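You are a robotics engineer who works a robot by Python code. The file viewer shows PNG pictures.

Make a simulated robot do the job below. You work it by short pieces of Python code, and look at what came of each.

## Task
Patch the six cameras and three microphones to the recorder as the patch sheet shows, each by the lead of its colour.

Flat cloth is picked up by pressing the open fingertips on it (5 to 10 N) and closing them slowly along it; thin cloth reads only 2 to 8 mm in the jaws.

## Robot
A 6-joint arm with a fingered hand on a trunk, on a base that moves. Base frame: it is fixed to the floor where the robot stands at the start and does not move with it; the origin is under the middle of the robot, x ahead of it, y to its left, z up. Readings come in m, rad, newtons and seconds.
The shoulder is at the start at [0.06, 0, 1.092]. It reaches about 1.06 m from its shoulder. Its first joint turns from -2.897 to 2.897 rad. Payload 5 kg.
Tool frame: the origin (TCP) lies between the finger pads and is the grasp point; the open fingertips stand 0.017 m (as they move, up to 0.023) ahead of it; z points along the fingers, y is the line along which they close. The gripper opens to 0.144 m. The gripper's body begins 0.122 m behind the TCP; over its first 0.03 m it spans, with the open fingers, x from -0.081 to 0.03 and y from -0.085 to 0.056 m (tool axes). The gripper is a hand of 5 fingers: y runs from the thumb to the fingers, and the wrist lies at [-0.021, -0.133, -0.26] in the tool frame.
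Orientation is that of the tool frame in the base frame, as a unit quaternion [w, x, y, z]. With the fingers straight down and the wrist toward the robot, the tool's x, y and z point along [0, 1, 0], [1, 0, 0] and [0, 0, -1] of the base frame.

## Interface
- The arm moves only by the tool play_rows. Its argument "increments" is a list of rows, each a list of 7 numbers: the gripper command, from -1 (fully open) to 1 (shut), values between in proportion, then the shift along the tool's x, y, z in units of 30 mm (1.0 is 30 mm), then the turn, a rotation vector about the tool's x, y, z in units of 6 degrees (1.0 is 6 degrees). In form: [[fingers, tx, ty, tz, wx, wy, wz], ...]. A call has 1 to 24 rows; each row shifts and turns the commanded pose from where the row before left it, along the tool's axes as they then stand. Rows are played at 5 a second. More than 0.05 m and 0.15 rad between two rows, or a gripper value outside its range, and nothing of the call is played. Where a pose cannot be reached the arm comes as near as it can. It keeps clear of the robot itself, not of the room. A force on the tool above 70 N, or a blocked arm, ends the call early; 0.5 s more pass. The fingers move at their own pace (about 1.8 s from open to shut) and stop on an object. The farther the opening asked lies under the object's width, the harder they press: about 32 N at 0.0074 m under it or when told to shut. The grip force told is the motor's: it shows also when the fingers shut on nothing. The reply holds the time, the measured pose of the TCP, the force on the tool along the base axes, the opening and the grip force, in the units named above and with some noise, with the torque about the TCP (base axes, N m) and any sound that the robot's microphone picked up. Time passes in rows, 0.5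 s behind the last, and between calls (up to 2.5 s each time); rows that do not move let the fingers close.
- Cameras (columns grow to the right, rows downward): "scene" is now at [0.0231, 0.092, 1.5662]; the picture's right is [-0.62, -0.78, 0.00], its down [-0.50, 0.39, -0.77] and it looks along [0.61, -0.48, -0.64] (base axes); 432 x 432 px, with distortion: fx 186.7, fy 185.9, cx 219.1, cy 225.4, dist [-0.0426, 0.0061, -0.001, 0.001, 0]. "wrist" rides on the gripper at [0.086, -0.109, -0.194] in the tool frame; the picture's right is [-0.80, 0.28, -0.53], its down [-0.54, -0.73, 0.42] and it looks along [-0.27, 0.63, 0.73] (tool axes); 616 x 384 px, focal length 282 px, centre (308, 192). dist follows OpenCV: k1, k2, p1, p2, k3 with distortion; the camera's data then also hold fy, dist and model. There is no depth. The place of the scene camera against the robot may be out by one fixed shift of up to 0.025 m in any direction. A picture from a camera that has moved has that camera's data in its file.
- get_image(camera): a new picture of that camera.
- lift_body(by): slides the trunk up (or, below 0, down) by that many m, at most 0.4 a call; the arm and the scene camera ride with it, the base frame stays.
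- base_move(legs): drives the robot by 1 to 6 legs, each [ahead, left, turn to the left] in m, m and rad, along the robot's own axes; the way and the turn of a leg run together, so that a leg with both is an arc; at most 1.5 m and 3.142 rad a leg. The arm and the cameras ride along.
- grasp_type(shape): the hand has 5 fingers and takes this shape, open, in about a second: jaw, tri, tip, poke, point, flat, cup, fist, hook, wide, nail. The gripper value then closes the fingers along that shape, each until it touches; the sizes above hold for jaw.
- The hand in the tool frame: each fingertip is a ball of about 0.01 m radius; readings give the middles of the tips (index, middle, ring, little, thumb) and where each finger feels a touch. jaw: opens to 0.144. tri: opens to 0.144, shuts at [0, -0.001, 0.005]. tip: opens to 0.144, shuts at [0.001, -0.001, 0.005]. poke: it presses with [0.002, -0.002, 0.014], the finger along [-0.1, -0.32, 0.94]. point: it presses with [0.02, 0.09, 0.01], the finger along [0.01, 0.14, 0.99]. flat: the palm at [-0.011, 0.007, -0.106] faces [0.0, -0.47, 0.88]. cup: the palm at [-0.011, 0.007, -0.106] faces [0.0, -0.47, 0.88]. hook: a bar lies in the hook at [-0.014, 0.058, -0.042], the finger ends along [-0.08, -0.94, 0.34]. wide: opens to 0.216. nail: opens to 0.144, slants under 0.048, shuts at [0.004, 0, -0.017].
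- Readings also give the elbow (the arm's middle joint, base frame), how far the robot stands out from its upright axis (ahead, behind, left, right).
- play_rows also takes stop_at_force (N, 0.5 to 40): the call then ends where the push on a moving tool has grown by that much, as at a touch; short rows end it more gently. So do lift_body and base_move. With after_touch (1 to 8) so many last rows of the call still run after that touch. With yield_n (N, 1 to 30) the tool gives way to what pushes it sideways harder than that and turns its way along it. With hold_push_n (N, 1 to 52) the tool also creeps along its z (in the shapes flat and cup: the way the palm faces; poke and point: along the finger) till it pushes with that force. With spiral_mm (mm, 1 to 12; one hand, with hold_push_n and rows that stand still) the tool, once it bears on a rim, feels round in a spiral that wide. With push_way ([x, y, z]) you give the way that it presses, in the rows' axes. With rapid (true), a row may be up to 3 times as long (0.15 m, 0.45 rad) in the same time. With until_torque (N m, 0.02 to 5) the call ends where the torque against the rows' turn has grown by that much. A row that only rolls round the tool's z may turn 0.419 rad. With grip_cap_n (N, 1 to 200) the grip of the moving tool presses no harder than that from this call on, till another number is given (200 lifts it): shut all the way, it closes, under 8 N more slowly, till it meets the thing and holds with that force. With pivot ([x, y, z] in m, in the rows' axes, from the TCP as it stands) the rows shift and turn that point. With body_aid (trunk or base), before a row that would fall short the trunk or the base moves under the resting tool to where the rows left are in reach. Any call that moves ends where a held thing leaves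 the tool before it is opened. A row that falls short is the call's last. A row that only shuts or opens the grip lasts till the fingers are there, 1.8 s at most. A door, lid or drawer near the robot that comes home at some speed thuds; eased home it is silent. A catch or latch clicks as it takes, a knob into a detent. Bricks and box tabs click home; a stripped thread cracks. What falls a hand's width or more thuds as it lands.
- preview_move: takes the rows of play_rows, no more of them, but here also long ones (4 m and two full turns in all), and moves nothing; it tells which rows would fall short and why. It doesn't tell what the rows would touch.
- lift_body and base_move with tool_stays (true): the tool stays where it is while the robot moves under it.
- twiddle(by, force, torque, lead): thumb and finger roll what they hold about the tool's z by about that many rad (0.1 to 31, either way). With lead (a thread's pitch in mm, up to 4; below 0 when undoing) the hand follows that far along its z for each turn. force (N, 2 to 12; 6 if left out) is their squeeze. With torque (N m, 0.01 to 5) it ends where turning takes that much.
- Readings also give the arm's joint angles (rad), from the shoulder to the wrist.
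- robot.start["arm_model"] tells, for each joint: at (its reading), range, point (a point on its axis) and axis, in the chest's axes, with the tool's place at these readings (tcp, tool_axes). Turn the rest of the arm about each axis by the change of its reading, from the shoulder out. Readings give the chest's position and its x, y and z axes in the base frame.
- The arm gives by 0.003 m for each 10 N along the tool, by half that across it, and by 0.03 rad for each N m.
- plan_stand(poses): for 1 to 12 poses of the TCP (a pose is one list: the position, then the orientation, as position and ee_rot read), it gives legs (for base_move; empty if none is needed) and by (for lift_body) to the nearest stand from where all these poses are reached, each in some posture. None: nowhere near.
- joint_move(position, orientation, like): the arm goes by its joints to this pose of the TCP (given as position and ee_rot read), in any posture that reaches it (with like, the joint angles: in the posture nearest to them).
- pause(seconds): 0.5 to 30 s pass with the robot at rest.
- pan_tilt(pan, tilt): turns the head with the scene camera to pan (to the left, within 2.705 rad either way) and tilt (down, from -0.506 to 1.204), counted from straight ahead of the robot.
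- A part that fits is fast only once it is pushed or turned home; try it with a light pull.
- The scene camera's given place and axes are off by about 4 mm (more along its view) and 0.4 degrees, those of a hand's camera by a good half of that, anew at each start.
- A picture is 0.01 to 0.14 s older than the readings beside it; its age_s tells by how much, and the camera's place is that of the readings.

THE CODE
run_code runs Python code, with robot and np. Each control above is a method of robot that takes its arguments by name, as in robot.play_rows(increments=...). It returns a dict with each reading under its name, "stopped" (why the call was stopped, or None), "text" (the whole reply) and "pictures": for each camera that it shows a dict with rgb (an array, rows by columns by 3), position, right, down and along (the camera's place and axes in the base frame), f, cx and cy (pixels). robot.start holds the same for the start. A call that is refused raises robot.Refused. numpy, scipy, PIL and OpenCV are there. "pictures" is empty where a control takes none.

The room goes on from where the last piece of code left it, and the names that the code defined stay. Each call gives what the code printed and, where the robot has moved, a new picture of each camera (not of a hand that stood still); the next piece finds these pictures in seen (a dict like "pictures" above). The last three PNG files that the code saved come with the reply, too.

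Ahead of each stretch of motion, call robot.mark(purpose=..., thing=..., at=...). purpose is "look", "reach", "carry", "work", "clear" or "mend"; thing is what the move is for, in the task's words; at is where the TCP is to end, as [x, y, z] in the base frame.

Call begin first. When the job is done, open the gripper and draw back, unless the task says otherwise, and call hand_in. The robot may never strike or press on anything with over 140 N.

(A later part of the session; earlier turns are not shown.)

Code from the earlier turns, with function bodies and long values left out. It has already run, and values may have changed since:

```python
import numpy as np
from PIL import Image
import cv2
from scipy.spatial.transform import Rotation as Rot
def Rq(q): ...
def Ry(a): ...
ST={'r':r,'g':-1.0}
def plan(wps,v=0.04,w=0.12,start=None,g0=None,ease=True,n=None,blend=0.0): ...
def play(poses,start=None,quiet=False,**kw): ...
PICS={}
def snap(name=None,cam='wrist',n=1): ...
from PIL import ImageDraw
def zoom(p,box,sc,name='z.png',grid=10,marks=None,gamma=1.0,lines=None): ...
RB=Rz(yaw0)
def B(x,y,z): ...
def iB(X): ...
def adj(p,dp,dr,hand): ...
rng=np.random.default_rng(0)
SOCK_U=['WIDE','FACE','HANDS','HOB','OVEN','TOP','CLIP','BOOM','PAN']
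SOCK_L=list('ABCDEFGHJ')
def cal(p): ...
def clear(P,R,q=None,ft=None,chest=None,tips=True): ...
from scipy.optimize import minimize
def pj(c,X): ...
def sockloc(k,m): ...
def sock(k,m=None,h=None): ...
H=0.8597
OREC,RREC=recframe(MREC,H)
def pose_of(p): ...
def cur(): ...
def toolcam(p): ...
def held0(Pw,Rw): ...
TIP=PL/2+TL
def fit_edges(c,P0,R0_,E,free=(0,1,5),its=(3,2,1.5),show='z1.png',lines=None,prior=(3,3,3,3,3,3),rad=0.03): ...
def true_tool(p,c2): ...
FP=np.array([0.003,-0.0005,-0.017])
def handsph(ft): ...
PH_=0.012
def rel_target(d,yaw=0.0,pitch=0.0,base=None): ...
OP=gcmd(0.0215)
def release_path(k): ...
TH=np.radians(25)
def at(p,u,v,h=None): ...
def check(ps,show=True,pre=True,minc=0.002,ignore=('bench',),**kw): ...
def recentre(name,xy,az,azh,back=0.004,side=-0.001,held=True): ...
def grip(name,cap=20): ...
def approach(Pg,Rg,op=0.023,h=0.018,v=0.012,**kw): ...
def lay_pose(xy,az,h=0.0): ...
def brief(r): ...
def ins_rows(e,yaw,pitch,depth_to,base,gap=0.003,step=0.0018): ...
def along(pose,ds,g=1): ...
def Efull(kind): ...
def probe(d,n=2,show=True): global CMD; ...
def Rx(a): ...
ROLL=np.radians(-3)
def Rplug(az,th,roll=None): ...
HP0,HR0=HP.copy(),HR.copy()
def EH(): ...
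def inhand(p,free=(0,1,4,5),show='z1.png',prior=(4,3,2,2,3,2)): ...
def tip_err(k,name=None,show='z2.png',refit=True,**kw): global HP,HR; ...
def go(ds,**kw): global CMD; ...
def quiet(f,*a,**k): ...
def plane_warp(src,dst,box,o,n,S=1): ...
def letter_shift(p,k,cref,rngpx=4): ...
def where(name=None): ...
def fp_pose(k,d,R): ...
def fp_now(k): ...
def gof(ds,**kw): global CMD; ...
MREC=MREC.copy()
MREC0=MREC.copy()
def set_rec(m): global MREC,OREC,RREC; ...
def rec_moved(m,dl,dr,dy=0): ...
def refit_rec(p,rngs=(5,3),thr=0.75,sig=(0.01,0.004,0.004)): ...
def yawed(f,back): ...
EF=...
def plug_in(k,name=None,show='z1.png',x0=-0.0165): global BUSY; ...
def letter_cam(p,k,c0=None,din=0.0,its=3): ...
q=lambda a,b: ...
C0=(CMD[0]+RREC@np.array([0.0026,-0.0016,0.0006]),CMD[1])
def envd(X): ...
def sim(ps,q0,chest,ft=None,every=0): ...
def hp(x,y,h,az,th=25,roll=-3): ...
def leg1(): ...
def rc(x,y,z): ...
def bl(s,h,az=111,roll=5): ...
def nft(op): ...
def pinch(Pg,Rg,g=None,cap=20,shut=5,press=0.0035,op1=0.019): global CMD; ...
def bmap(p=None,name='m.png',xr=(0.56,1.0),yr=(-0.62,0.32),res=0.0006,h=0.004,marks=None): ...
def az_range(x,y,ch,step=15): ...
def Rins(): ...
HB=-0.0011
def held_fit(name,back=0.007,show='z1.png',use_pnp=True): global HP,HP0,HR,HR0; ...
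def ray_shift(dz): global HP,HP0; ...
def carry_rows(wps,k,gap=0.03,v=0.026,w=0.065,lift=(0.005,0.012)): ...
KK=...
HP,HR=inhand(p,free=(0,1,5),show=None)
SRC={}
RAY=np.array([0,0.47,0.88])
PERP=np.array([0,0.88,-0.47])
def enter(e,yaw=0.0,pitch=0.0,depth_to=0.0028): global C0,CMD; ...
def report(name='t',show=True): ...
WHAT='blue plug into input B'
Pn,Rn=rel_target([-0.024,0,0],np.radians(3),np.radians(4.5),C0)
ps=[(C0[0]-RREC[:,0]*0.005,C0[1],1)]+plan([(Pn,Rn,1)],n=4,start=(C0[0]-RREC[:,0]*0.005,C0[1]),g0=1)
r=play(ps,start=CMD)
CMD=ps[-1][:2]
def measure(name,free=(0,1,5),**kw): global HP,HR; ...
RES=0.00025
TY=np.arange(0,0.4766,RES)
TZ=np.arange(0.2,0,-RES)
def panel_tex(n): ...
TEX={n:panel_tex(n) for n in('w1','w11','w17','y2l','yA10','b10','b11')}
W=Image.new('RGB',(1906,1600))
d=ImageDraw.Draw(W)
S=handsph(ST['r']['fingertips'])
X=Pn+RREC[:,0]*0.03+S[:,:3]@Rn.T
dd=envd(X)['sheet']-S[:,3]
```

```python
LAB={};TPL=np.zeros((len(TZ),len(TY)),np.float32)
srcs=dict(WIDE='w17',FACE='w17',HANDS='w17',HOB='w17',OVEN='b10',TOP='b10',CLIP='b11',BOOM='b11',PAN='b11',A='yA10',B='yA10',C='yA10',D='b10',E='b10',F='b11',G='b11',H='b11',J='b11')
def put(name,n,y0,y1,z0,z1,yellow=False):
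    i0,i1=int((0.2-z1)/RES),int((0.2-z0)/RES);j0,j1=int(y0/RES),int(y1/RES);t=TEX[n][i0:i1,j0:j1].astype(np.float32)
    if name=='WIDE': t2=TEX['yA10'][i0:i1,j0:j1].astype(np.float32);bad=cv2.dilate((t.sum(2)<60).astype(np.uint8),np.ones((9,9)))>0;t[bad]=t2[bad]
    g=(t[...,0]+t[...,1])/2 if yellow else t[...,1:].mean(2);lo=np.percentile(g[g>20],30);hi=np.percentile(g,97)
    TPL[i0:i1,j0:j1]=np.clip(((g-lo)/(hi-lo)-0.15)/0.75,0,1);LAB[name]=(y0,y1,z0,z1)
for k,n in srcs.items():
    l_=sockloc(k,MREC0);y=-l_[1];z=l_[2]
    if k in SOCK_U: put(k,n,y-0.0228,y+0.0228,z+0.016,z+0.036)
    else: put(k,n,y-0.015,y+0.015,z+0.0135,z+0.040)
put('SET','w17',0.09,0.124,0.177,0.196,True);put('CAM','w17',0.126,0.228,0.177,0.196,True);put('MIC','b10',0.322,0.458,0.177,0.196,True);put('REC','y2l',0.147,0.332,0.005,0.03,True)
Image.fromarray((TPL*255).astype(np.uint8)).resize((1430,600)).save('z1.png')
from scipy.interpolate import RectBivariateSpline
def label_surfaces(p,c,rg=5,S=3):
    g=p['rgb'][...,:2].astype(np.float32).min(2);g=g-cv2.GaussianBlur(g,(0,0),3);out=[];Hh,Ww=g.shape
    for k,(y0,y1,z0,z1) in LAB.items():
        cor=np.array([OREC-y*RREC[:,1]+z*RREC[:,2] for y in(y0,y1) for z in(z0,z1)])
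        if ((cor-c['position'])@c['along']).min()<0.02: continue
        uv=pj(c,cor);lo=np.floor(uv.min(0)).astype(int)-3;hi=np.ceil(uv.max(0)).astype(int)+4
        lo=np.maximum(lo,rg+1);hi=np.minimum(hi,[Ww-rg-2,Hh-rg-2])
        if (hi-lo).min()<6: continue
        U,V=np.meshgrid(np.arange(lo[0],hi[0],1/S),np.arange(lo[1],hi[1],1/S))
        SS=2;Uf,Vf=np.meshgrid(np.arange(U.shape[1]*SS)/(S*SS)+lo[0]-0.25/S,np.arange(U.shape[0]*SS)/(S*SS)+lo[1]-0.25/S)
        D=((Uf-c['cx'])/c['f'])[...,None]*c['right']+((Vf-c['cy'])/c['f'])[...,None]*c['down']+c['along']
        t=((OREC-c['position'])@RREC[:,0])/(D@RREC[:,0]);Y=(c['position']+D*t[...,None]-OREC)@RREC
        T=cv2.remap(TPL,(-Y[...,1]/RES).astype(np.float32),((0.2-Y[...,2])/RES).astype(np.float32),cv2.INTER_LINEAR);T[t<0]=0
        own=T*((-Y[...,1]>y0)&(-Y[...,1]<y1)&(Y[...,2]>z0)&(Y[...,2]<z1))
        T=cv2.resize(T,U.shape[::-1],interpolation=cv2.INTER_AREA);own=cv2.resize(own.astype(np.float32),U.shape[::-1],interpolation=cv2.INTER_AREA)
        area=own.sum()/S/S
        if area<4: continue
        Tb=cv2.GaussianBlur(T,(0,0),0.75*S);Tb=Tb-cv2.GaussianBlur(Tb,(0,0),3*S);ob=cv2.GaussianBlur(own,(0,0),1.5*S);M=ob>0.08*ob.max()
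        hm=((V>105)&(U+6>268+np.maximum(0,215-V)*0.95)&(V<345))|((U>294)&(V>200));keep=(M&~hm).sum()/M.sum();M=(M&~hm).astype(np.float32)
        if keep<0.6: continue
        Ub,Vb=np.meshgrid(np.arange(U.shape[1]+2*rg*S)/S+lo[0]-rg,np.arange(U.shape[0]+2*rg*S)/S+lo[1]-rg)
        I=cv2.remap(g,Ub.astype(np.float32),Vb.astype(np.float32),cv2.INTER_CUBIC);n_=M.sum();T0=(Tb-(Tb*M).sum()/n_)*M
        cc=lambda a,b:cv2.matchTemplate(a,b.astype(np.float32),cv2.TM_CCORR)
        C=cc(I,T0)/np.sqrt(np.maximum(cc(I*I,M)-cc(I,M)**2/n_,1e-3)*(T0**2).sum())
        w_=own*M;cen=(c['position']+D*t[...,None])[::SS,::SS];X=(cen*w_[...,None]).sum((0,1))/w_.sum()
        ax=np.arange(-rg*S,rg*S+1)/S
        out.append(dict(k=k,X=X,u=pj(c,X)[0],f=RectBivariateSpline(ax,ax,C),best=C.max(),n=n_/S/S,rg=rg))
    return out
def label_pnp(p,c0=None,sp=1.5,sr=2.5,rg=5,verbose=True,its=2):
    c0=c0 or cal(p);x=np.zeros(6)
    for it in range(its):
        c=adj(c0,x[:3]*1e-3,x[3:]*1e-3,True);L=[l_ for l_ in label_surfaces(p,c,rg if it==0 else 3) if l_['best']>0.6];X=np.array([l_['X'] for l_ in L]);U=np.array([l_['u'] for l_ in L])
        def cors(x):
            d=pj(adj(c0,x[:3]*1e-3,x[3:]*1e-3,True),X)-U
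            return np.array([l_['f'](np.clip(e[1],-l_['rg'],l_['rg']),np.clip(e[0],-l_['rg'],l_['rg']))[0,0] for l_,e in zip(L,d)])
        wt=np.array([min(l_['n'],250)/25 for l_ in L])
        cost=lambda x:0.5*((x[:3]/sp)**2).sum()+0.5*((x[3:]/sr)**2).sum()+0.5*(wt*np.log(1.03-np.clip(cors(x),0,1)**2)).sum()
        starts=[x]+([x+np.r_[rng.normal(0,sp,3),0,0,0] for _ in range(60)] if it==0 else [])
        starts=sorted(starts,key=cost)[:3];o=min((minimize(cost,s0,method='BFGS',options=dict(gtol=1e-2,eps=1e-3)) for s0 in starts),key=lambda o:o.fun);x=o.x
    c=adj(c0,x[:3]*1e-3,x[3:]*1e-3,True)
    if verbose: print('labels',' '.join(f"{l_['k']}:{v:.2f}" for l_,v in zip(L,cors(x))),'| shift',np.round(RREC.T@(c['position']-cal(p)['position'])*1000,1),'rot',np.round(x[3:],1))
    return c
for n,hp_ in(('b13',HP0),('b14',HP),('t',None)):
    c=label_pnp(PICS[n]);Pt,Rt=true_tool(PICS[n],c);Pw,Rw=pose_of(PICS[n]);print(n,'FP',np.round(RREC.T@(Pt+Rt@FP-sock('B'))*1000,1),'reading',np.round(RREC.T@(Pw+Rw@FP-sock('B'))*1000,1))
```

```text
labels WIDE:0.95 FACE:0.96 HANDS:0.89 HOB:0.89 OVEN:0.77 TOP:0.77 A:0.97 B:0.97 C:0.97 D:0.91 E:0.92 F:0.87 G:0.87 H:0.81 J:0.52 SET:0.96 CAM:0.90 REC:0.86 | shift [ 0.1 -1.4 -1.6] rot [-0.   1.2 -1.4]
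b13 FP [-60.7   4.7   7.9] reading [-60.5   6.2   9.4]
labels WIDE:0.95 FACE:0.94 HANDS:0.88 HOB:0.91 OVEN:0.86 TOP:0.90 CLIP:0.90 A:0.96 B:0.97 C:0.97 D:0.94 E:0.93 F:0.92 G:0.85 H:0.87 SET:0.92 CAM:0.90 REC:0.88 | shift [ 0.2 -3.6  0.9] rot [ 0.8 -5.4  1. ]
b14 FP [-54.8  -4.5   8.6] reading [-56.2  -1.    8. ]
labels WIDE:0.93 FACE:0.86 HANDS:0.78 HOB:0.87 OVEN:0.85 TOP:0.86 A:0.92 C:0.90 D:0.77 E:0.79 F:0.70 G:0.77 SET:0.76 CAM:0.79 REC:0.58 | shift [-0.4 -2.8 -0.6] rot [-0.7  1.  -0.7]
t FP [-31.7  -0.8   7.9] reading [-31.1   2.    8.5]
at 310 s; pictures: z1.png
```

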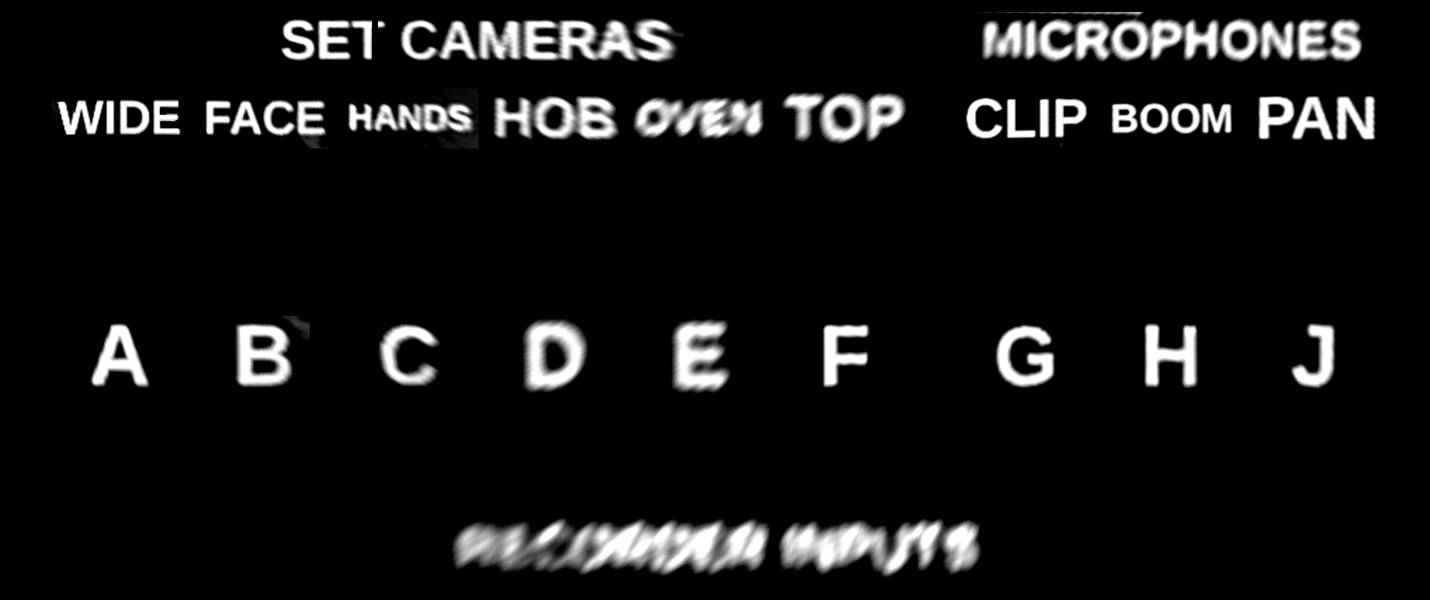

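```python
Mk=MREC.copy();set_rec(MREC0)
p=PICS['yA10'];c=label_pnp(p,verbose=False);Pt,Rt=true_tool(p,c);P0_,Rp=held0(Pt-[0,0,-0.0015],Rt)
Py_,Ry__,info=fit_edges(toolcam(p),P0_+Rp[:,0]*0.004,Rp,EH(),show=None,its=(4,3,2,1.5),prior=(6,)*6);print('yellow held',np.round(Rp.T@(Py_-FP)*1000,1))
for n in('yB1','yB2','yB3','yB4'):
    p=PICS[n];c=label_pnp(p,verbose=False);Pt,Rt=true_tool(p,c)
    P_,R_,info=fit_edges(toolcam(p),Py_,Ry__,[EH()[0],EH()[2],EH()[6]],free=(0,1,5),show=None)
    print(n,'FP',np.round(RREC.T@(Pt+Rt@FP-sock('A'))*1000,1),'tip (grip model)',np.round(RREC.T@(Pt+Rt@(Py_+Ry__[:,0]*TIP)-sock('A'))*1000,1),'tip (refit)',np.round(RREC.T@(Pt+Rt@(P_+R_[:,0]*TIP)-sock('A'))*1000,1))
set_rec(rec_moved(Mk,0,0,0.005));p=PICS['b12'];c=label_pnp(p);Pt,Rt=true_tool(p,c);P0_,Rp=held0(Pt-[0,0,-0.0015],Rt);print('blue height',np.round(Rp.T@(P0_-FP)*1000,1))
set_rec(rec_moved(Mk,0,0,0.002))
p=PICS['b14'];c=label_pnp(p);Pt,Rt=true_tool(p,c);print('blue tip now',np.round(RREC.T@(Pt+Rt@(HP+HR[:,0]*TIP)-sock('B'))*1000,1))
P_,R_,info=fit_edges(c,sock('A')-RREC[:,0]*0.016,RREC,EF,free=(0,1,4,5),show=None,its=(4,3,2,1.5),prior=(6,)*6);print('yellow in A',np.round(RREC.T@(P_-sock('A'))*1000,1),np.round(np.degrees(Rot.from_matrix(RREC.T@R_).as_rotvec()),1))
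```

```text
yellow held [ 8.5 -0.3 -7.4]
yB1 FP [-60.5  -3.7   2.4] tip (grip model) [-29.1  -4.   -5.2] tip (refit) [-29.4  -3.9  -5.2]
yB2 FP [-29.6  -0.4   5.2] tip (grip model) [ 1.8 -0.8 -2.3] tip (refit) [-0.  -1.  -2.3]
yB3 FP [-29.5  -0.6   6.4] tip (grip model) [ 1.9 -1.1 -1.3] tip (refit) [ 0.3 -1.6 -1.3]
yB4 FP [-29.3   1.3   7.3] tip (grip model) [ 2.1  0.9 -0.6] tip (refit) [ 1.2  0.1 -0.6]
labels PAN:0.97 F:0.97 G:0.97 H:0.96 J:0.96 REC:0.60 | shift [0.2 0.3 0.4] rot [ 1.9 -2.5 -0.9]
blue height [ 4.   0.  -7.1]
labels WIDE:0.95 FACE:0.95 HANDS:0.88 HOB:0.92 OVEN:0.86 TOP:0.90 CLIP:0.91 A:0.97 B:0.97 C:0.97 D:0.94 E:0.93 F:0.92 G:0.85 H:0.87 SET:0.93 CAM:0.90 REC:0.88 | shift [ 0.  -1.7  0.8] rot [ 0.8 -5.3  1. ]
blue tip now [-24.2  -0.4  -1. ]
yellow in A [-16.   -0.1   0. ] [-0.  -0.2  2.5]
at 310 s; pictures: none, as the robot has not moved
```

```python
def report(name='t',show=True):
    r=ST['r'];F=RREC.T@np.array(r.get('mean force',r['ft_force']));p=snap(name,n=5);out={'F':F}
    Pn,Rn,info=fit_edges(toolcam(p),HP,HR,[EH()[0],EH()[2],EH()[6]],free=(0,1,5),show=None,its=(4,2,1.5),prior=(6,)*6)
    try:
        c=label_pnp(p,verbose=False);Pt,Rt=true_tool(p,c);e=RREC.T@(Pt+Rt@(Pn+Rn[:,0]*TIP)-sock(KK))*1000
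        out['e']=e;out['fp']=RREC.T@(Pt+Rt@FP-sock(KK))*1000;txt=f"tip {np.round(e,1)} FP {np.round(out['fp'],1)}"
    except Exception as ex: txt='no labels'
    print('F',np.round(F,1),txt,'| slip',np.round(HR.T@(Pn-HP)*1000,1),round(np.degrees(Rot.from_matrix(HR.T@Rn).as_rotvec()[2]),1),'| FP read',np.round(fp_now(KK),1),r['finger_force'],[l for l in r['text'].split('\n') if 'heard' in l or 'touch:' in l],(r['stopped'] or '')[:30])
    if show: zoom(p,(235,195,345,300),9,'z1.png',gamma=0.45)
    return out
o=enter(np.array([-0.0242,-0.0004,-0.0012]),yaw=np.radians(-1.0))
```

```text
F [-3.2 -1.3  0.7] tip [0.7 2.  0.5] FP [-29.4  -1.8  10. ] | slip [-0.6  0.2  0. ] 0.3 | FP read [-29.8  -2.   11. ] 20.2 ['touch: [[0.003, 0.0117, -0.0149], -, -, -, [0.0031, -0.0116, -0.0154]]']
at 312 s; pictures: scene, wrist, z1.png
```

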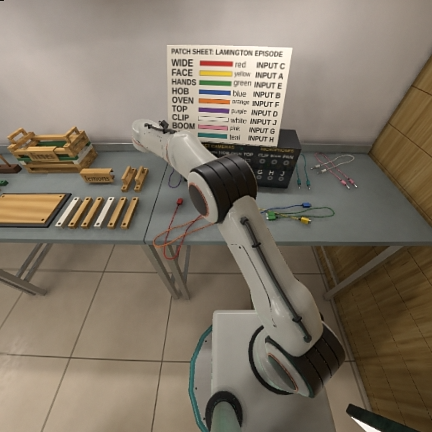

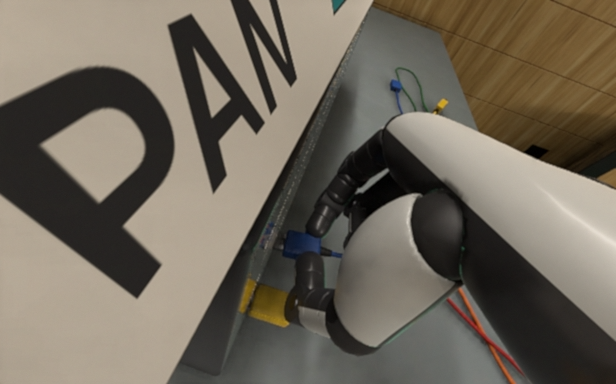

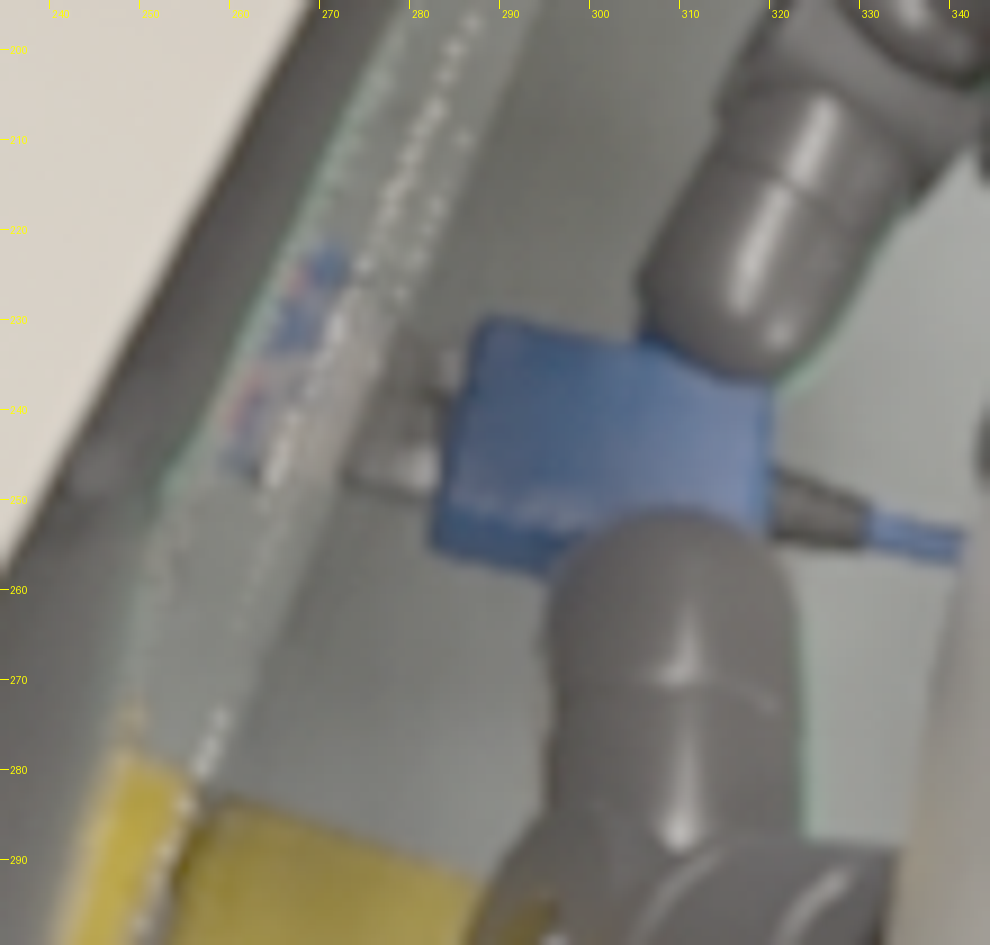

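```python
def peck(dl,du,depth_to=0.0028,yaw=0,pitch=0):
    global CMD,C0
    C0=rel_target([0,dl*1e-3,du*1e-3],np.radians(yaw),np.radians(pitch),C0);a=RREC[:,0]
    mid=(CMD[0]-a*((CMD[0]-C0[0])@a)+C0[0])/2
    ps=[(CMD[0]-a*((CMD[0]-C0[0])@a+0.0005),CMD[1],1),(C0[0]-a*0.0015,C0[1],1),(C0[0]+a*0.0005,C0[1],1)]+[(C0[0]+a*depth_to,C0[1],1)]*3
    r=play(ps,start=CMD,quiet=True);CMD=ps[-1][:2];return report()
o=peck(-1.7,-0.2,0.0035)
```

```text
F [-4.8 -0.3  1. ] tip [ 1.3 -0.1  0.6] FP [-28.6  -3.6  10.1] | slip [-0.7  0.4  0. ] -0.9 | FP read [-28.5  -3.2   9.1] 20.6 ['touch: [[0.002, 0.0109, -0.0138], -, -, -, [0.0018, -0.0106, -0.0155]]']
at 314 s; pictures: scene, wrist, z1.png
```

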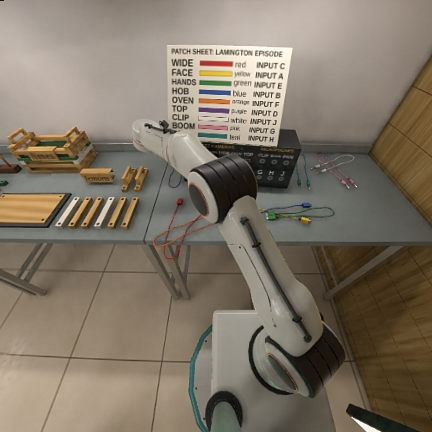

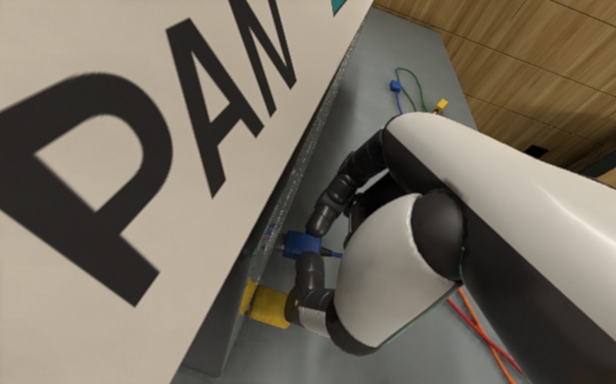

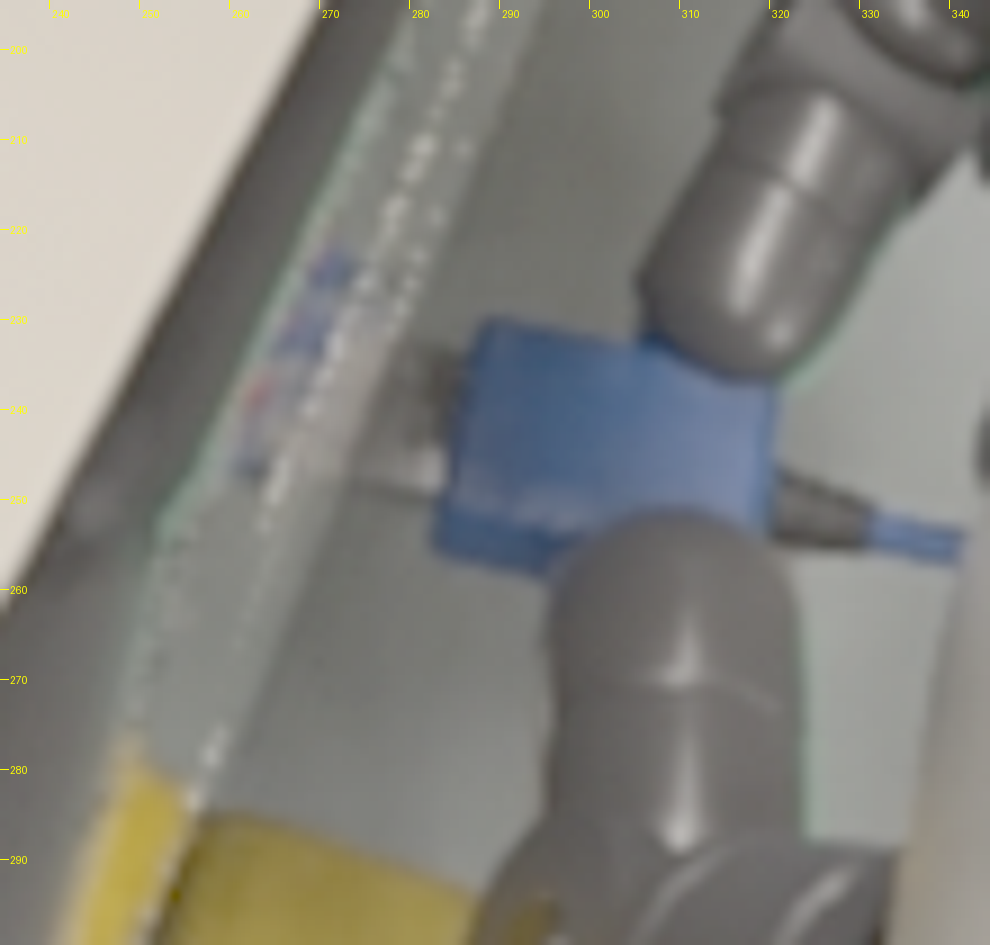

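```python
def shove(depths,yaw=0,pitch=0,dl=0,du=0,**kw):
    global CMD,C0
    ps=[];n=len(depths);B0=C0
    for i,d in enumerate(depths):
        f=min((i+1)/max(n-2,1),1);C0=rel_target([0,dl*1e-3*f,du*1e-3*f],np.radians(yaw)*f,np.radians(pitch)*f,B0);ps.append((C0[0]+RREC[:,0]*d*1e-3,C0[1],1))
    r=play(ps,start=CMD,quiet=True,**kw);CMD=ps[-1][:2] if not r['stopped'] else cur();return report()
o=shove([5,6.5,8,9,9,9],yaw=-1.0,pitch=-0.5);print(ST['r']['ft_torque'])
```

```text
F [-11.6  -1.1   2.9] tip [1.9 2.3 1.8] FP [-26.9  -1.9  10.9] | slip [-1.9  0.5  0. ] 2.0 | FP read [-27.   -2.2  10.7] 20.0 ['touch: [[0.0024, 0.0111, -0.014], -, -, -, [0.0008, -0.0123, -0.014]]'] 
[0.05, -0.17, 0.05]
at 315 s; pictures: scene, wrist, z1.png
```

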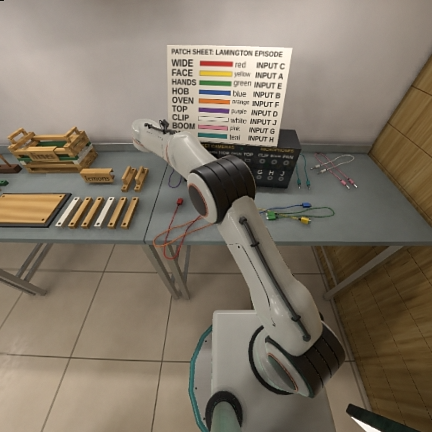

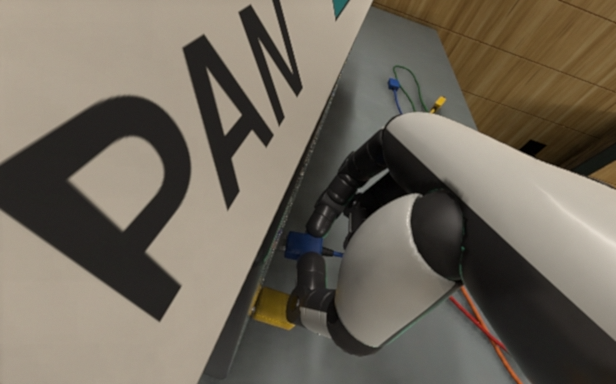

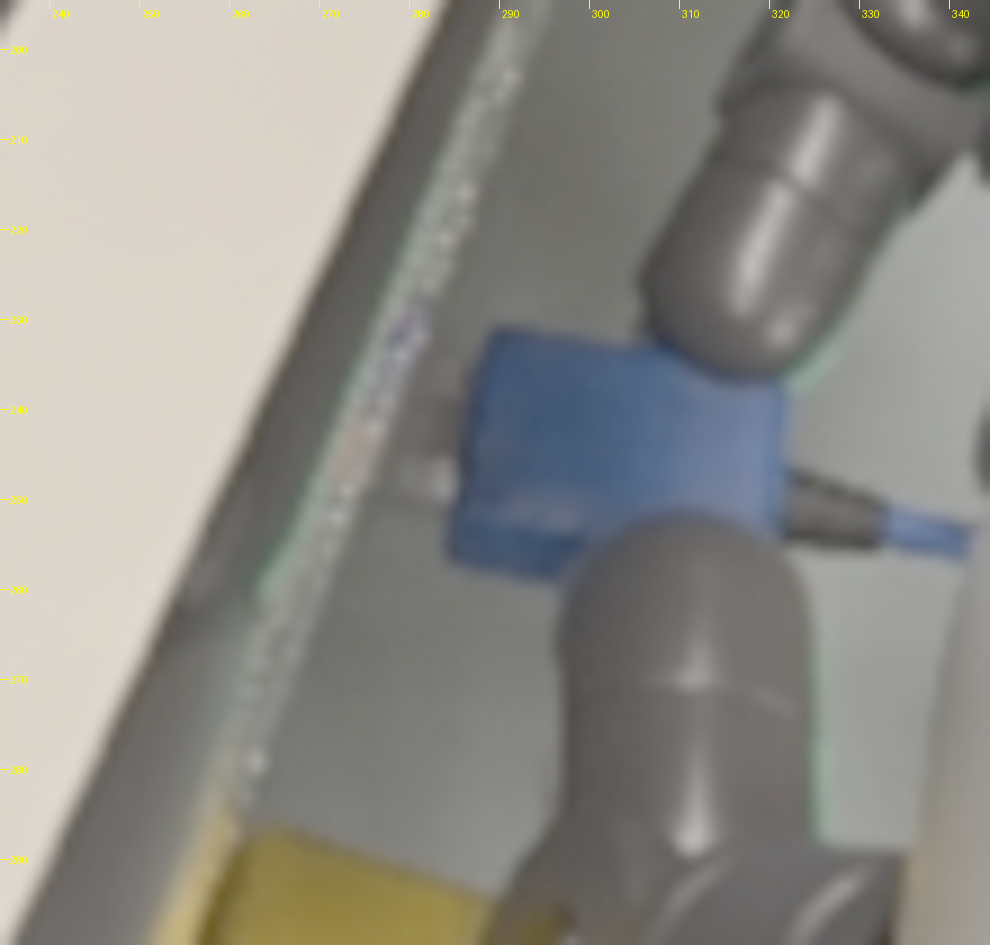

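```python
a=RREC[:,0]
Rl=Rplug(np.radians(-8),np.radians(23));Pl=B(0.872,-0.055,H+0.0125)-Rl@FP
ps=[(C0[0]+a*0.002,C0[1],1),(C0[0]-a*0.006,C0[1],1)]
ps+=plan([(C0[0]-a*0.03,C0[1],1),(Pl+[0,0,0.05]+RB[:,1]*0.03,Rl,1),(Pl+[0,0,0.02],Rl,1)],v=0.02,w=0.05,start=ps[-1][:2],g0=1,blend=0.8)
robot.mark(purpose='mend',thing='blue plug, set down to grip anew',at=Pl.tolist())
if check(ps[1:],ft=ST['r']['fingertips'],minc=-0.001):
    r=play(ps,start=CMD);CMD=ps[-1][:2]
    p=snap('b15',n=4);Image.fromarray((255*(p['rgb']/255.)**0.7).astype(np.uint8)).resize((1232,768),Image.BICUBIC).save('w.png')
```

```text
11 rows; ikerr 0.0 max dq 0.09 end q [-0.5   0.49  1.63 -1.27  1.57  2.21] {'bench': (0.022, 10), 'rec': (0.027, 0), 'sheet': (0.008, 0)}
t:317.9 | position:[0.8193, -0.3142, 0.8739] | ft_force:[0.2, 0.2, -0.8] | ft_torque:[-0.01, -0.01, -0.05] | opening:0.0141 | finger_force:20.5 | joint angles:[-0.499, 0.485, 0.0, 1.634, -1.269, 1.571, 2.21] | stopped:  | ['touch: [[0.0033, 0.0116, -0.0141], -, -, -, [0.003, -0.0094, -0.0146]]']
at 318 s; pictures: scene, wrist, w.png
```

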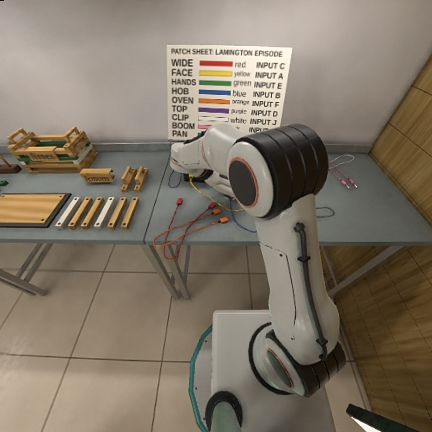

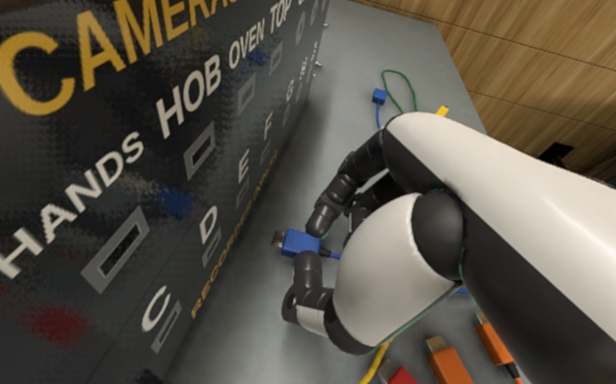

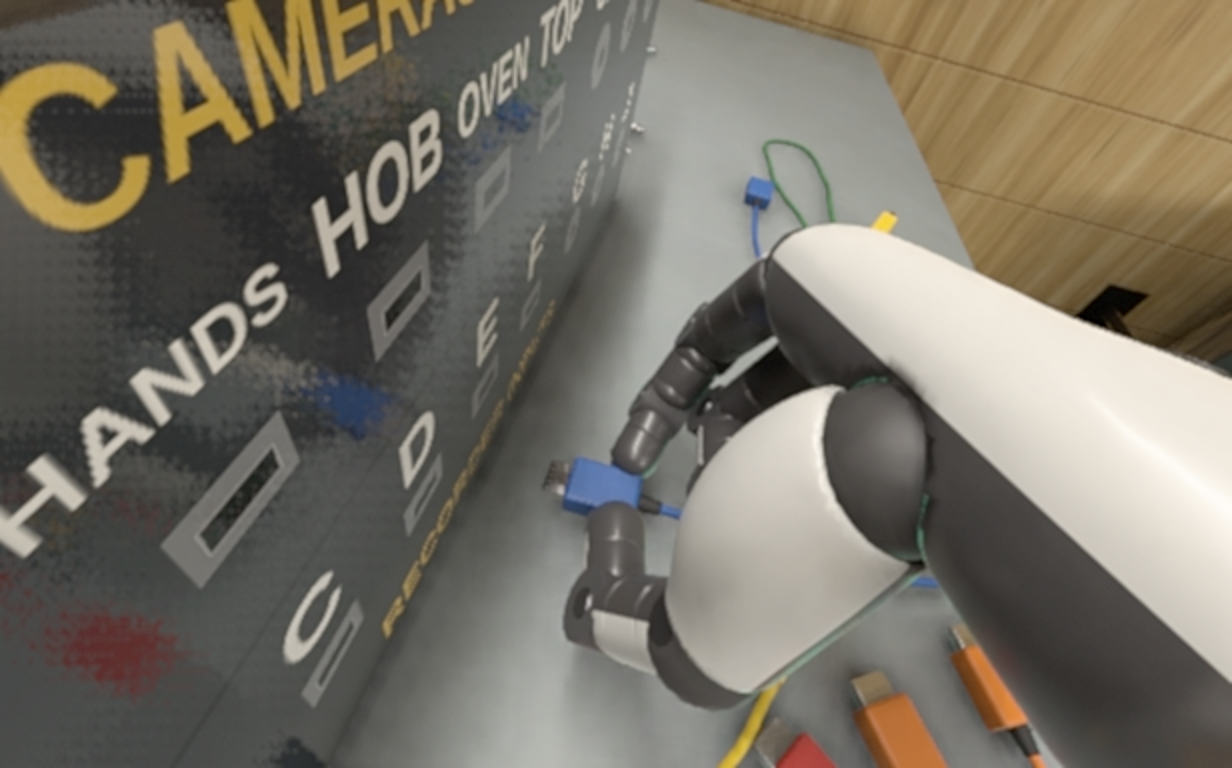

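```python
import inspect,time
names=['cur','plan','play','still','check','clear','sim','drive','snap','zoom','pair','bmap','at','cal','pj','hp','nft','Rplug','Rins','gcmd','grasp_pose','flat_fit','recentre','fit_edges','pinch','held_fit','ray_shift','inhand','ins_pose','carry_rows']
names=['pnp','label_pnp','letter_cam','true_tool','tip_err','measure','rel_target','enter','report','peck','shove','gof','fp_pose','fp_now','plug_in','touches','tipsw','release_path','set_rec','rec_moved','refit_rec','az_range','envd']
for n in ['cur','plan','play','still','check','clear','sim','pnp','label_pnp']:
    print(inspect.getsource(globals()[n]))
print(FP,TIP,OP,TH,ROLL,PH_,HB,RAY,PERP)
print(iB(CMD[0]),iB(Pl))
for k in SOCK_U+SOCK_L: print(k,np.round(iB(sock(k))-[0,0,H],4))
print(np.degrees(Rot.from_matrix(RB.T@RREC).as_rotvec()))
```

```text
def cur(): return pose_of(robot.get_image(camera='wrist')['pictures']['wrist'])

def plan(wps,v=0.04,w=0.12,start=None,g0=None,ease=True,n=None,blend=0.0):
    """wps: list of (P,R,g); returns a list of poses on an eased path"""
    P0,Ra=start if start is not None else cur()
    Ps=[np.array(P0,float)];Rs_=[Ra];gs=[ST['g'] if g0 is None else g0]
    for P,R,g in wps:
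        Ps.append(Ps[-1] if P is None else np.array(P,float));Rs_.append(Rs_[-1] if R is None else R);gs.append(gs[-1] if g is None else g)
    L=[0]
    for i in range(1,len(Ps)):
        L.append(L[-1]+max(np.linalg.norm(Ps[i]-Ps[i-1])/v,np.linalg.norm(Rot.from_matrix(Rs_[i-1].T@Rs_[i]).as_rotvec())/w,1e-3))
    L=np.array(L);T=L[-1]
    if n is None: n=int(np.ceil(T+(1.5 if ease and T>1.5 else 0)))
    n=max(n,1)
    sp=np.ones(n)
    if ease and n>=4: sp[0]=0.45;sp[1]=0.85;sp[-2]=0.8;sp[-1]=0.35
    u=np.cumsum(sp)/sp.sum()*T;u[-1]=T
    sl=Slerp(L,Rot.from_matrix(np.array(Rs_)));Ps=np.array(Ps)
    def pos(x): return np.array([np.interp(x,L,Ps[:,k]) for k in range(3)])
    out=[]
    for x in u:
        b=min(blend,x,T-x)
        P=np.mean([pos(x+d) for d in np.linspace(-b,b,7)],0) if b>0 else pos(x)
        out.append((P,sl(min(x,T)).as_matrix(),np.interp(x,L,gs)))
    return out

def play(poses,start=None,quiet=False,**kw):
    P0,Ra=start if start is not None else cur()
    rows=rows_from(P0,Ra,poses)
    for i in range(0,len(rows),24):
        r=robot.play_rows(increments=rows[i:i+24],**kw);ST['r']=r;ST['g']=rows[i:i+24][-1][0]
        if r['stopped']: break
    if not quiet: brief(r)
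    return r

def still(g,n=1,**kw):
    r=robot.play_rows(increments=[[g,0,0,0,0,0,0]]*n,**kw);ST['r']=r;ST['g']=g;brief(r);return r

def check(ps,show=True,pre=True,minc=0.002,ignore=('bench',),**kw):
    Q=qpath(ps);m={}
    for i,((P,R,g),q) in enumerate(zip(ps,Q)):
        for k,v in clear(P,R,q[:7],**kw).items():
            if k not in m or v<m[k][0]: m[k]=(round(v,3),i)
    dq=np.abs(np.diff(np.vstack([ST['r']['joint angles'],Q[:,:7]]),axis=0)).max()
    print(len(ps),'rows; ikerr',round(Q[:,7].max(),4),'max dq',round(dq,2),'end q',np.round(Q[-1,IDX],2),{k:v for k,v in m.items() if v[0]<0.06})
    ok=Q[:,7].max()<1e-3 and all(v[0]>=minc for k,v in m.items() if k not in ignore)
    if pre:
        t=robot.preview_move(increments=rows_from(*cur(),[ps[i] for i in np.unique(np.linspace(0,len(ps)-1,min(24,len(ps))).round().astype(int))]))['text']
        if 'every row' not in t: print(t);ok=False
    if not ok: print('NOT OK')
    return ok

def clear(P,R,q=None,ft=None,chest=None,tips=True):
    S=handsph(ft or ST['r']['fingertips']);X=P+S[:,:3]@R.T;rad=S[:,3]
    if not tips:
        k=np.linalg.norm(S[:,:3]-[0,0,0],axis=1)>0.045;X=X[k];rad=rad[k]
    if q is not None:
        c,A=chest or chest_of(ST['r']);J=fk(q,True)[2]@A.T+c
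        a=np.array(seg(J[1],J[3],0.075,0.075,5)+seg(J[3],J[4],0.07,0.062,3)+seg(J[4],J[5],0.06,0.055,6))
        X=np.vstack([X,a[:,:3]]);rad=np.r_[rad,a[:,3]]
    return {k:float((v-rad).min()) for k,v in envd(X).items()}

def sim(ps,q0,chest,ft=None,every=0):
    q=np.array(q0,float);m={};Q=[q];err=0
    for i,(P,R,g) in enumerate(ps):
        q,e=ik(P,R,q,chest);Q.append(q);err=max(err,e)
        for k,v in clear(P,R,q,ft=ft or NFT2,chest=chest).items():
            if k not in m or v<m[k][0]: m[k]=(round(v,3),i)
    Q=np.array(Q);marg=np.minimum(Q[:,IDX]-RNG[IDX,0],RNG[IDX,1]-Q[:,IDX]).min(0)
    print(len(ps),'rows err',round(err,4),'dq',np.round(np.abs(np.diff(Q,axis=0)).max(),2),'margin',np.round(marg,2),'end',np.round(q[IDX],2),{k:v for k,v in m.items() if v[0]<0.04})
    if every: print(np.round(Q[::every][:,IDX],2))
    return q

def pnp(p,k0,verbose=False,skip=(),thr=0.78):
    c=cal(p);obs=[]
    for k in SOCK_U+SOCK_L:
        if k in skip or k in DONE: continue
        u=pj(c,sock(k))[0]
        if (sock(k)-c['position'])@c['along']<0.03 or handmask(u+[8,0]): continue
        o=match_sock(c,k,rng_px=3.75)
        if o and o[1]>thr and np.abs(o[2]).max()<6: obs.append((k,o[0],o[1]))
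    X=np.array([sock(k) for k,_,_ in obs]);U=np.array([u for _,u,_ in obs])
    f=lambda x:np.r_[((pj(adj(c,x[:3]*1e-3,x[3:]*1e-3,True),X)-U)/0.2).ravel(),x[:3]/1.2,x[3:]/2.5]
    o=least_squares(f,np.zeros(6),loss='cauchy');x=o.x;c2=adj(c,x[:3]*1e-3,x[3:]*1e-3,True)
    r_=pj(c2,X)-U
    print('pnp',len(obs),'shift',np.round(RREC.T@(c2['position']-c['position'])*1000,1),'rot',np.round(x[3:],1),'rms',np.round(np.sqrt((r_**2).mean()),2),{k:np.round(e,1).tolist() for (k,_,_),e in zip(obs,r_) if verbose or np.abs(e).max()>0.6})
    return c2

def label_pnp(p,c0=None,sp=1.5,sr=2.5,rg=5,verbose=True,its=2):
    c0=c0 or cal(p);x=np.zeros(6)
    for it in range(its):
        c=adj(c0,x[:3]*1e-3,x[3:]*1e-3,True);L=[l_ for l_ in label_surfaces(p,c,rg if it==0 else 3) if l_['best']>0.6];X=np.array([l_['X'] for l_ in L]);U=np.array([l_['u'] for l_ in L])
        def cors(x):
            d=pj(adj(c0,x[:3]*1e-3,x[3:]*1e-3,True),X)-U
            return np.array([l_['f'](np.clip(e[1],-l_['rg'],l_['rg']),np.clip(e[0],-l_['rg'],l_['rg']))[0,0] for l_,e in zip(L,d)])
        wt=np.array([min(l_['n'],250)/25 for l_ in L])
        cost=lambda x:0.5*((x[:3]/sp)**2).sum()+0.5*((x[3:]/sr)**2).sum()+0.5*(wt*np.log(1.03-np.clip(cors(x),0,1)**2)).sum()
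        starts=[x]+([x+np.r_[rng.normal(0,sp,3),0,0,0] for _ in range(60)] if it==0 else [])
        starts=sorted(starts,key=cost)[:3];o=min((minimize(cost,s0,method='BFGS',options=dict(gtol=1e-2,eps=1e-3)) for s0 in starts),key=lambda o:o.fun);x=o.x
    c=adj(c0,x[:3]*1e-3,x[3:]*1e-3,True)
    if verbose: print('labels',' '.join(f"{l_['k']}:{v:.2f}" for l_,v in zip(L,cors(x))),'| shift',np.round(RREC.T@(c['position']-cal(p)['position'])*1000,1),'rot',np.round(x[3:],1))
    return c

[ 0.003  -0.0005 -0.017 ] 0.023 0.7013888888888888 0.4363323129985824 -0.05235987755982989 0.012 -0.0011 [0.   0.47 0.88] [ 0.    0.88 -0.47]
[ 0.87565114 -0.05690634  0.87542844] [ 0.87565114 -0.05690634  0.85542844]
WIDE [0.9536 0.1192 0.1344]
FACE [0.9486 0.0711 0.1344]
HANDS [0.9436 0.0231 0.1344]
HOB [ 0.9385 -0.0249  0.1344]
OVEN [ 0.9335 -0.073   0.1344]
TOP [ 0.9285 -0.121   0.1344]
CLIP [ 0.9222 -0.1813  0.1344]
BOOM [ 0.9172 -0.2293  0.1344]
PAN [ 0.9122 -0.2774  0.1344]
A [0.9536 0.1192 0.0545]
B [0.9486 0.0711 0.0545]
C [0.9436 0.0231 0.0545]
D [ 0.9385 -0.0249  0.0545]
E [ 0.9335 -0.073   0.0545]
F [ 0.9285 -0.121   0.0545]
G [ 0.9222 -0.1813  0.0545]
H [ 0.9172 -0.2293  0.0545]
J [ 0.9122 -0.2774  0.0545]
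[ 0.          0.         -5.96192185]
at 318 s; pictures: none, as the robot has not moved
```

```python
p=bmap(name='m.png')
w=snap('now',n=3);Image.fromarray(w['rgb']).resize((1232,768),Image.BICUBIC).save('w.png')
Image.fromarray(p['rgb']).resize((1080,1080),Image.BICUBIC).save('s.png')
print(ST['r']['text'])
```

```text
t: 317.9
position: [0.8193, -0.3142, 0.8739]
ee_rot: [0.069, 0.957, -0.209, 0.187]
ft_force: [0.2, 0.2, -0.8]
ft_torque: [-0.01, -0.01, -0.05]
opening: 0.0141
finger_force: 20.5
shape: nail
fingertips: [[0.0046, 0.0178, -0.0156], [-0.0118, -0.0033, -0.0828], [-0.0362, -0.0052, -0.0932], [-0.0535, -0.0081, -0.0994], [0.0044, -0.0181, -0.0193]]
touch: [[0.0033, 0.0116, -0.0141], -, -, -, [0.003, -0.0094, -0.0146]]
joint angles: [-0.499, 0.485, 0.0, 1.634, -1.269, 1.571, 2.21]
elbow: [0.4068, -0.2077, 1.2795]
joints allow a turn about the tool's z of: [1.571, -1.92]
trunk travel left (down, up): [-0.394, 0.196]
robot x, y, heading: [0.1552, -0.2348, -0.295]
stands out: [0.697, 0.319, 0.336, 0.319]
chest position: [0.1567, -0.2302, 0.9842]
chest axes: [[0.9566, -0.2914, -0.0012], [0.2914, 0.9566, -0.0011], [0.0014, 0.0007, 1.0]]
head pan, tilt: [0.002, 0.901]
stops so far: 1
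at 318 s; pictures: m.png, w.png, s.png
```

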